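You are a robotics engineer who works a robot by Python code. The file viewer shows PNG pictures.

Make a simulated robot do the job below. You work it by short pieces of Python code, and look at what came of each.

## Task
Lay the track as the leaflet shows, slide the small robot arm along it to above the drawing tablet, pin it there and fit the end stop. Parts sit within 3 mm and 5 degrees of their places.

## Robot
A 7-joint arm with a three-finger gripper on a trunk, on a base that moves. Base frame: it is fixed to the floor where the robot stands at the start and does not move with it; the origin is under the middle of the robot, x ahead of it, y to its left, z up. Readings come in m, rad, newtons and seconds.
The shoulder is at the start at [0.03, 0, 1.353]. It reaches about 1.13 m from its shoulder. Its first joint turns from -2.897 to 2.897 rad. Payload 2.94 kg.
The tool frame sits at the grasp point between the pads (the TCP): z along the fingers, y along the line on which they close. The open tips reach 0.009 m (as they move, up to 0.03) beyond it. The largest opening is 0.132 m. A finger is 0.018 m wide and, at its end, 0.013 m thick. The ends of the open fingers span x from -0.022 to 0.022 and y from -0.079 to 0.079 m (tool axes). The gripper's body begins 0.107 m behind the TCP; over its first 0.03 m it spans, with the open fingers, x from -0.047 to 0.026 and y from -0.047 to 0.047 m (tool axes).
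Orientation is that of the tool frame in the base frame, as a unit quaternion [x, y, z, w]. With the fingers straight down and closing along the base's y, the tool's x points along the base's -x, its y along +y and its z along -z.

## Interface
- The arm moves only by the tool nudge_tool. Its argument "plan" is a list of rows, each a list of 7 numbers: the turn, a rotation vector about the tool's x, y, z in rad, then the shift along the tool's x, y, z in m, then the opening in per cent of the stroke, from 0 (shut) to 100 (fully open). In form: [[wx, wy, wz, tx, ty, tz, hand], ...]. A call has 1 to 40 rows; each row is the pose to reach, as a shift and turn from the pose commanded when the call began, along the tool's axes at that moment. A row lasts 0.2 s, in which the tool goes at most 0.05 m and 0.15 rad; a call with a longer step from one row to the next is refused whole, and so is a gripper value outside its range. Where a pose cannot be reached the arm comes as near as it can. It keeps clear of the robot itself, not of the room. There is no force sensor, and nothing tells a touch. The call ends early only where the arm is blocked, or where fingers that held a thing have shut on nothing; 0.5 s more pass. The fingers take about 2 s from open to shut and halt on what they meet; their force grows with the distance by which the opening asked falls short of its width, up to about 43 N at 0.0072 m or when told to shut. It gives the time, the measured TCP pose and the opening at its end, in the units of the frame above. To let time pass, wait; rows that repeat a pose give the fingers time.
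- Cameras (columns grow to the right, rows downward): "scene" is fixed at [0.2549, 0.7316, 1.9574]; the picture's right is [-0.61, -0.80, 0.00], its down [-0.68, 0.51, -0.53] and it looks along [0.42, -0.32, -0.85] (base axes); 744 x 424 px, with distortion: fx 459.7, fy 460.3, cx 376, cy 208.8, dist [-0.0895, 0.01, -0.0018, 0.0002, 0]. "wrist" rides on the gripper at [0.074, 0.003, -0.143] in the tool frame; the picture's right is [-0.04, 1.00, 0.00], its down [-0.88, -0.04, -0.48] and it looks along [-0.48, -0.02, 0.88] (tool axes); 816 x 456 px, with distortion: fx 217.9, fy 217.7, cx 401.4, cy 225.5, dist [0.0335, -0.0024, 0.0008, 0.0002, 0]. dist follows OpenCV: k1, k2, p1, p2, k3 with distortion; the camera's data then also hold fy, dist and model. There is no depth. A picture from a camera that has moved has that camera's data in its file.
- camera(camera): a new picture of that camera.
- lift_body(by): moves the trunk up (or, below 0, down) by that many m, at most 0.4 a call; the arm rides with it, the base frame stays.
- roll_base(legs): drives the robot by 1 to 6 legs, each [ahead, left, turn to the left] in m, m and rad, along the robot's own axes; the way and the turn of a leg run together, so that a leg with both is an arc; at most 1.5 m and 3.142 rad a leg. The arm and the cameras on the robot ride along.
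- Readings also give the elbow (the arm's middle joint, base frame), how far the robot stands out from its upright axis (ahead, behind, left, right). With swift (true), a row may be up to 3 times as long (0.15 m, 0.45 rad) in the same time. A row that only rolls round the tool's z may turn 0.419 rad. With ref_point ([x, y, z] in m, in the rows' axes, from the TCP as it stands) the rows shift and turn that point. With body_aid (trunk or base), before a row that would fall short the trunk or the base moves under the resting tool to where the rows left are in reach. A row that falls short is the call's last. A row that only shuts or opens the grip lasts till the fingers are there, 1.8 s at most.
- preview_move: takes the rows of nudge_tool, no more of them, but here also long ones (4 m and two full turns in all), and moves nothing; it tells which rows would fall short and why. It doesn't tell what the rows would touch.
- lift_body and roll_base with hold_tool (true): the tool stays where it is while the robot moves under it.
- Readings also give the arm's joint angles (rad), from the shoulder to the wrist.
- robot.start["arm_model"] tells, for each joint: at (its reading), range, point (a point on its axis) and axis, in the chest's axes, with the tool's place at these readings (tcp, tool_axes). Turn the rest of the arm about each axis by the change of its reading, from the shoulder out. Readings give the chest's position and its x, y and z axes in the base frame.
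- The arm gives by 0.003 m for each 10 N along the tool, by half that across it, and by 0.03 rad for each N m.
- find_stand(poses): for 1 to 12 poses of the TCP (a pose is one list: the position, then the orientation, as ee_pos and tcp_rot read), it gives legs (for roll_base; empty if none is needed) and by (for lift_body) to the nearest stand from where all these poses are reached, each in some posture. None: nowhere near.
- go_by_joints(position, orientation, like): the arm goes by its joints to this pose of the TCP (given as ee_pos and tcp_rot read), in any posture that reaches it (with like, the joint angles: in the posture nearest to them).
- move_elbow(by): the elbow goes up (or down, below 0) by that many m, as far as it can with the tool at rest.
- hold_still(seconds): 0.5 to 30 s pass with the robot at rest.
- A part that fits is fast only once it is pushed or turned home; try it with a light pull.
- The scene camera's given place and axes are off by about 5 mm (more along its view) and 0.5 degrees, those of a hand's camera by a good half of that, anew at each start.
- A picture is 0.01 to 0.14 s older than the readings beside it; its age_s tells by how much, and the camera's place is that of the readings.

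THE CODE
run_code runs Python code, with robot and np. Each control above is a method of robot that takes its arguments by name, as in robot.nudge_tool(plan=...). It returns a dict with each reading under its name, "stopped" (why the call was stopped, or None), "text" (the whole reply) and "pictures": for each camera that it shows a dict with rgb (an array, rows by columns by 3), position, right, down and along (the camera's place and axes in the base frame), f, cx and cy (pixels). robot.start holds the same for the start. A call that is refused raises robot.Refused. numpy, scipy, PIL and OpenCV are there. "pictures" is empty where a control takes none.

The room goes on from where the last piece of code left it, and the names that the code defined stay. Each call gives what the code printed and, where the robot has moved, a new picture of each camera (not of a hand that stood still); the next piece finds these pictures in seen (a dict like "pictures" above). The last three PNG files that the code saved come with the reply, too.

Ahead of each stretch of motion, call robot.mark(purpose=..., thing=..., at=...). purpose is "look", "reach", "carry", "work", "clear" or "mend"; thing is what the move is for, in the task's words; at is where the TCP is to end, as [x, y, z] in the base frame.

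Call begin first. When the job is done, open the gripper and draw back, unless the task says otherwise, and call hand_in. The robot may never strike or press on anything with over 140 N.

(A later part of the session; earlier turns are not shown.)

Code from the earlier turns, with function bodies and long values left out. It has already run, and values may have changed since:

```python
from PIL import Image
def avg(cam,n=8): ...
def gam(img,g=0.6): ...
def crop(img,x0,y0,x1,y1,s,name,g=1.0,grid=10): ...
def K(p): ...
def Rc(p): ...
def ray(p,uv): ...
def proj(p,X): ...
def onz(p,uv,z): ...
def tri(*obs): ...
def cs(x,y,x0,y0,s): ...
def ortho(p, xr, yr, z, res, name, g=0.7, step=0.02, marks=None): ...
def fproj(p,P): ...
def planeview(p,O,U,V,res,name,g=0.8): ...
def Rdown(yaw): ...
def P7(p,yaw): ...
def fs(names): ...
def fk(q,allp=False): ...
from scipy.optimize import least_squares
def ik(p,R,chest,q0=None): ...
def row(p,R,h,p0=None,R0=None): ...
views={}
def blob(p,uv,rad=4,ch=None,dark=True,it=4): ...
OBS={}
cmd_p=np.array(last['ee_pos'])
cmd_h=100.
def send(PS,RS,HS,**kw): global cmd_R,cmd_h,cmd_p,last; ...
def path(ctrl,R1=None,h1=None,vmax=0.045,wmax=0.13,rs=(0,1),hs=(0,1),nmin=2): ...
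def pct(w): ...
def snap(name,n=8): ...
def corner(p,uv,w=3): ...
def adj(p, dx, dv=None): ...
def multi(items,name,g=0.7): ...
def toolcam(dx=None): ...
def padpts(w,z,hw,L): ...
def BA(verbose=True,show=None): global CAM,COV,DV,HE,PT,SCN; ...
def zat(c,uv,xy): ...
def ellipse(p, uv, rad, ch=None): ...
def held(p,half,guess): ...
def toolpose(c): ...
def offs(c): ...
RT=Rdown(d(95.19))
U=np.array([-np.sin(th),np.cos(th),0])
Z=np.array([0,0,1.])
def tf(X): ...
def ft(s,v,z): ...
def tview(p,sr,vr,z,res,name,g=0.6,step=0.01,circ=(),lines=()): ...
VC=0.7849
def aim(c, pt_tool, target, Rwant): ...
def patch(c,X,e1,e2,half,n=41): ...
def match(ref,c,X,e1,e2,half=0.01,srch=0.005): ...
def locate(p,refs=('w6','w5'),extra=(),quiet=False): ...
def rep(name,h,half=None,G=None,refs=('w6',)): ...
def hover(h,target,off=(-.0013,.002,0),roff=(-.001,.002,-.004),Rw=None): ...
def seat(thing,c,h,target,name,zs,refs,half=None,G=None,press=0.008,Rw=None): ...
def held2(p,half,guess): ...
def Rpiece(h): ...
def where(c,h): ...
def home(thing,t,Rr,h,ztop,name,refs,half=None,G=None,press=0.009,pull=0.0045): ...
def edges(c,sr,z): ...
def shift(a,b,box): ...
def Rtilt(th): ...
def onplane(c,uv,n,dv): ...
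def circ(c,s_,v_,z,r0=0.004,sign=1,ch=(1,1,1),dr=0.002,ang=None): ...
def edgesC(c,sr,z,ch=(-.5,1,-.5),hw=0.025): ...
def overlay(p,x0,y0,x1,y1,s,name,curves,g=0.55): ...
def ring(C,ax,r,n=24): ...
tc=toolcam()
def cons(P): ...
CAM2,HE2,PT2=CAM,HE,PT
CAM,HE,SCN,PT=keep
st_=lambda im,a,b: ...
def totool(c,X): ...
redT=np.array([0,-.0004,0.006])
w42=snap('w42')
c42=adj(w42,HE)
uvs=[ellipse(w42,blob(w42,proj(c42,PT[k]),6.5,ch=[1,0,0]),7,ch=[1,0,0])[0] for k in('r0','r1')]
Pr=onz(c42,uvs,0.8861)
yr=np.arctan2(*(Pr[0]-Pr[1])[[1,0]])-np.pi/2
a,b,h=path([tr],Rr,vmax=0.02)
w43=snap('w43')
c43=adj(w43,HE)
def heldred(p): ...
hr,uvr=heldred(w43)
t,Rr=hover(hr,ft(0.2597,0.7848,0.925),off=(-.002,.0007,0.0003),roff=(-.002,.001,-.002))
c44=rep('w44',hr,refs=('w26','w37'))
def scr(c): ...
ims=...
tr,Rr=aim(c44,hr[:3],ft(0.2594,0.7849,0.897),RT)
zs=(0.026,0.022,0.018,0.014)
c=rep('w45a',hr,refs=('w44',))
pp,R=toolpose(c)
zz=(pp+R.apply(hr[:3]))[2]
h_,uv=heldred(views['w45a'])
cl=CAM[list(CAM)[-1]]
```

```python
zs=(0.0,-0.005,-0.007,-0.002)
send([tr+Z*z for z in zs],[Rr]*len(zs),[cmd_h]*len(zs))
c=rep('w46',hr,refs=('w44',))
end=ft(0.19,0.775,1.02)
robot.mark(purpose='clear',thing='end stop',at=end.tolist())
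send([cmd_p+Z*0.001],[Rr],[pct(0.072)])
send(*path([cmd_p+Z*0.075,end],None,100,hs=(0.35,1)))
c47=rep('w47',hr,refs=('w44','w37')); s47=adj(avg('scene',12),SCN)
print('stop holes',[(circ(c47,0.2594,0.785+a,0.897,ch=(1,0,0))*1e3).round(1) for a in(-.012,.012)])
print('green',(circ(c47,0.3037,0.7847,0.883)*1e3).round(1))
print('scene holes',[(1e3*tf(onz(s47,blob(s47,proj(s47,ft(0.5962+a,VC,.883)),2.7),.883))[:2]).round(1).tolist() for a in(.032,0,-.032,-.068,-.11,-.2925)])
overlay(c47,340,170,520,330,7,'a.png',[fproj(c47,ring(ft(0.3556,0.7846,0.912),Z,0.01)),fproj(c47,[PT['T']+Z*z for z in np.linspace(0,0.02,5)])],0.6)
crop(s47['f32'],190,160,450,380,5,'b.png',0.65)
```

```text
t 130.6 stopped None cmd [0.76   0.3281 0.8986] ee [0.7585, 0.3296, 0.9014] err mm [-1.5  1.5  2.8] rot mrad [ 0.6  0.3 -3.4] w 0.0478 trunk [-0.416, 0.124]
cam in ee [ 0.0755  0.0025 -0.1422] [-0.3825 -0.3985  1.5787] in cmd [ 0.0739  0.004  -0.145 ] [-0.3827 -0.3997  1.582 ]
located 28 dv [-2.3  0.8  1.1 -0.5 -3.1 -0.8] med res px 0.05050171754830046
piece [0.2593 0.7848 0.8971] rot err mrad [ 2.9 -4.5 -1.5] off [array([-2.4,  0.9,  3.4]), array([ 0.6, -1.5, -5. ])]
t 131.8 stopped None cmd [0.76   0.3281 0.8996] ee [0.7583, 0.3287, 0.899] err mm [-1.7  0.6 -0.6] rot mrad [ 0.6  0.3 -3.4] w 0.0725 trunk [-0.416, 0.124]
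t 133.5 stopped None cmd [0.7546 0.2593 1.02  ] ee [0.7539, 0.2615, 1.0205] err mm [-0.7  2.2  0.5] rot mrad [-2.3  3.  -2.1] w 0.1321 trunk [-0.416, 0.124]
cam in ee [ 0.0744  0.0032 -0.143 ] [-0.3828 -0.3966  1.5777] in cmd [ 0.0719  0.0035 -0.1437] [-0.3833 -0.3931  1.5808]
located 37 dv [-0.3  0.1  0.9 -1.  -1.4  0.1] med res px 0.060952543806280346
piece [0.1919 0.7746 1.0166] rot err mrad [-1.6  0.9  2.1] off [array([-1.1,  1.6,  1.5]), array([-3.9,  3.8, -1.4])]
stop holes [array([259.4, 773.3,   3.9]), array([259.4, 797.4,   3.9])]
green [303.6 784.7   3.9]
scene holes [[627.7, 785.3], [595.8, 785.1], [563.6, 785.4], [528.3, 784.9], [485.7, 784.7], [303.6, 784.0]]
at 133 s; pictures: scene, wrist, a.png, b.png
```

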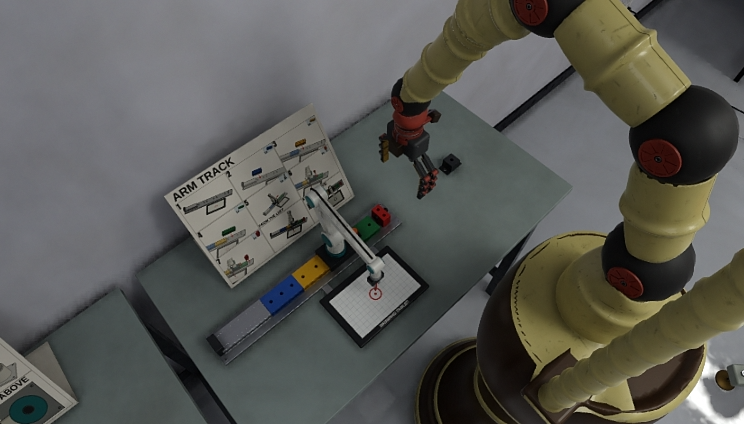

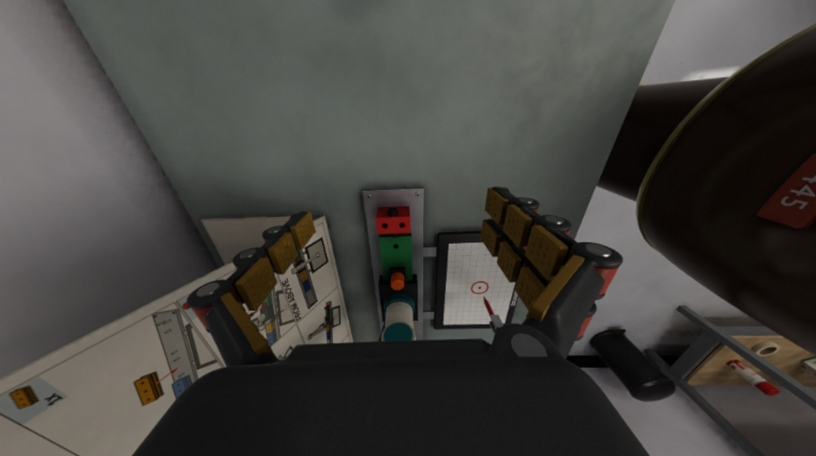

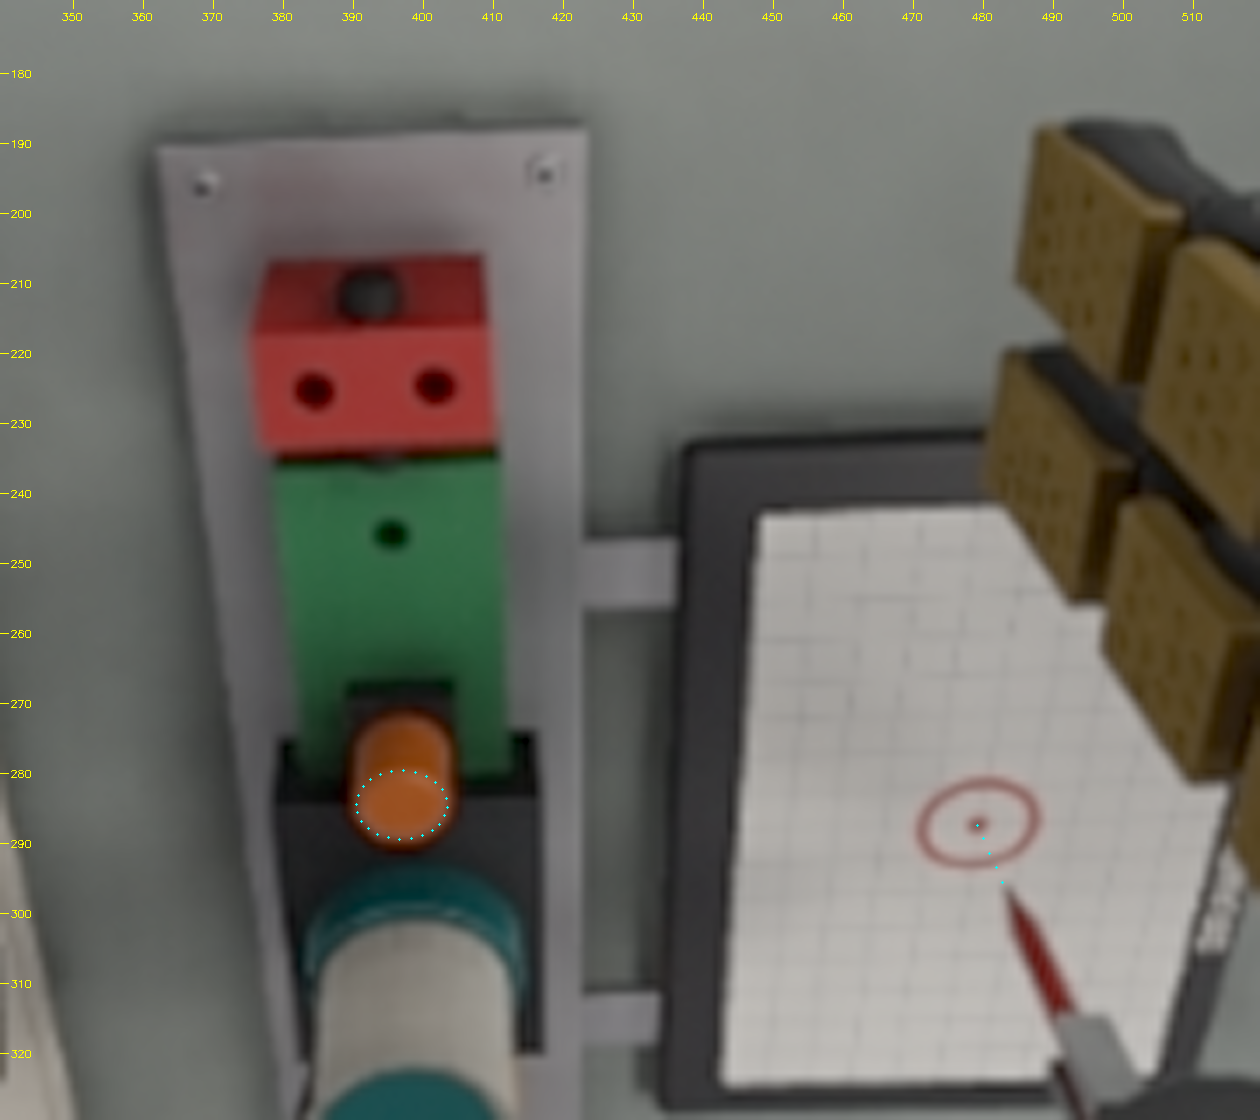

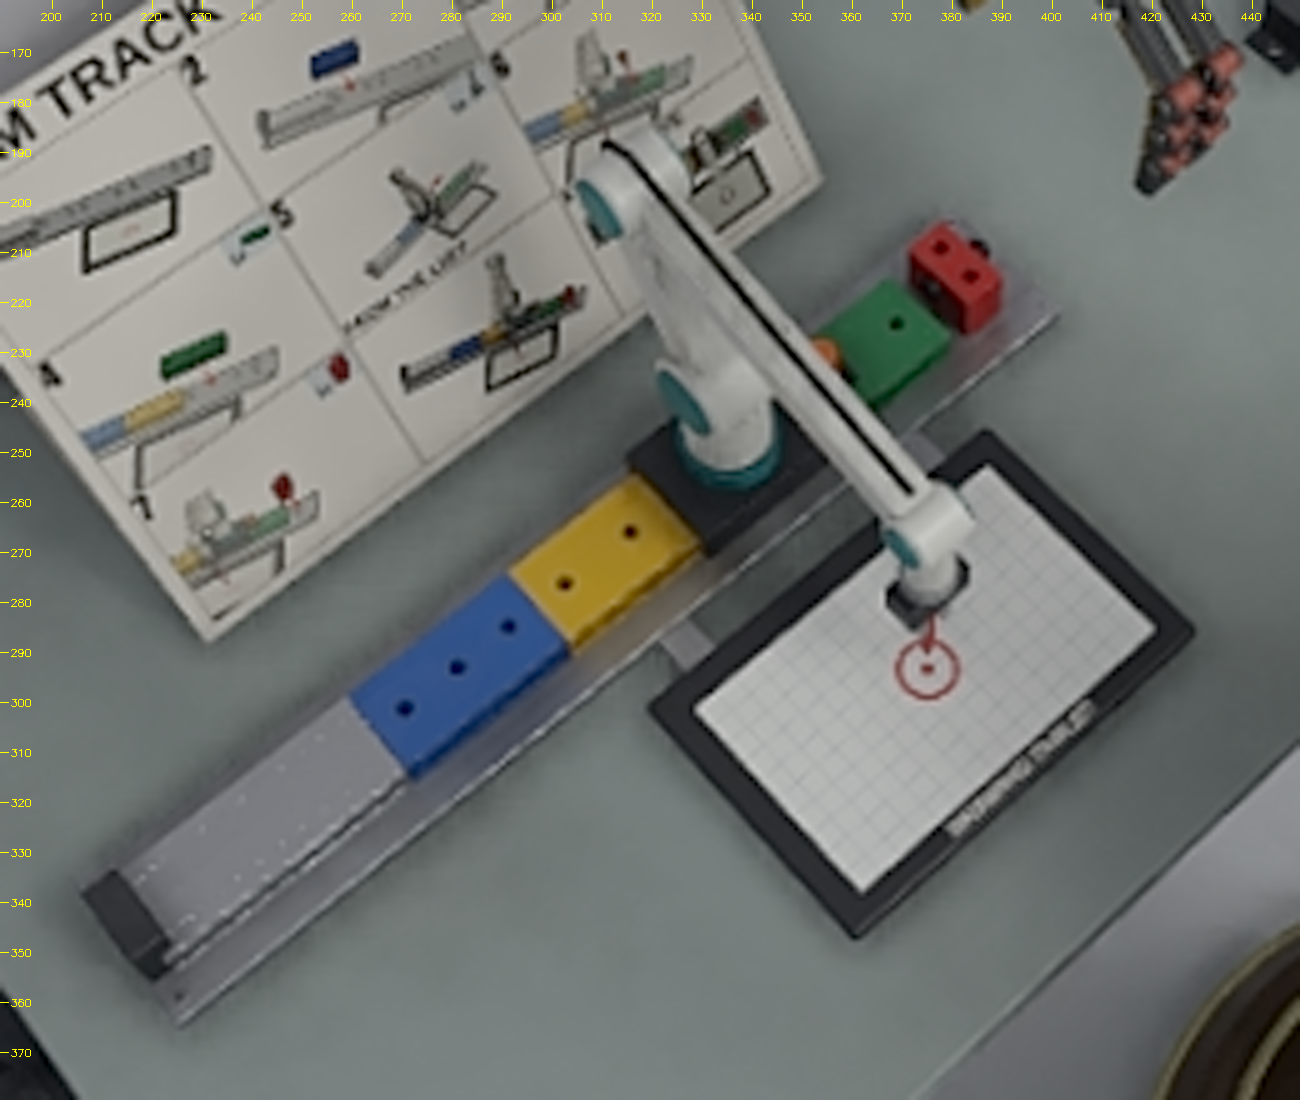

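Request:
hand_in()

```text
Handed in.
```

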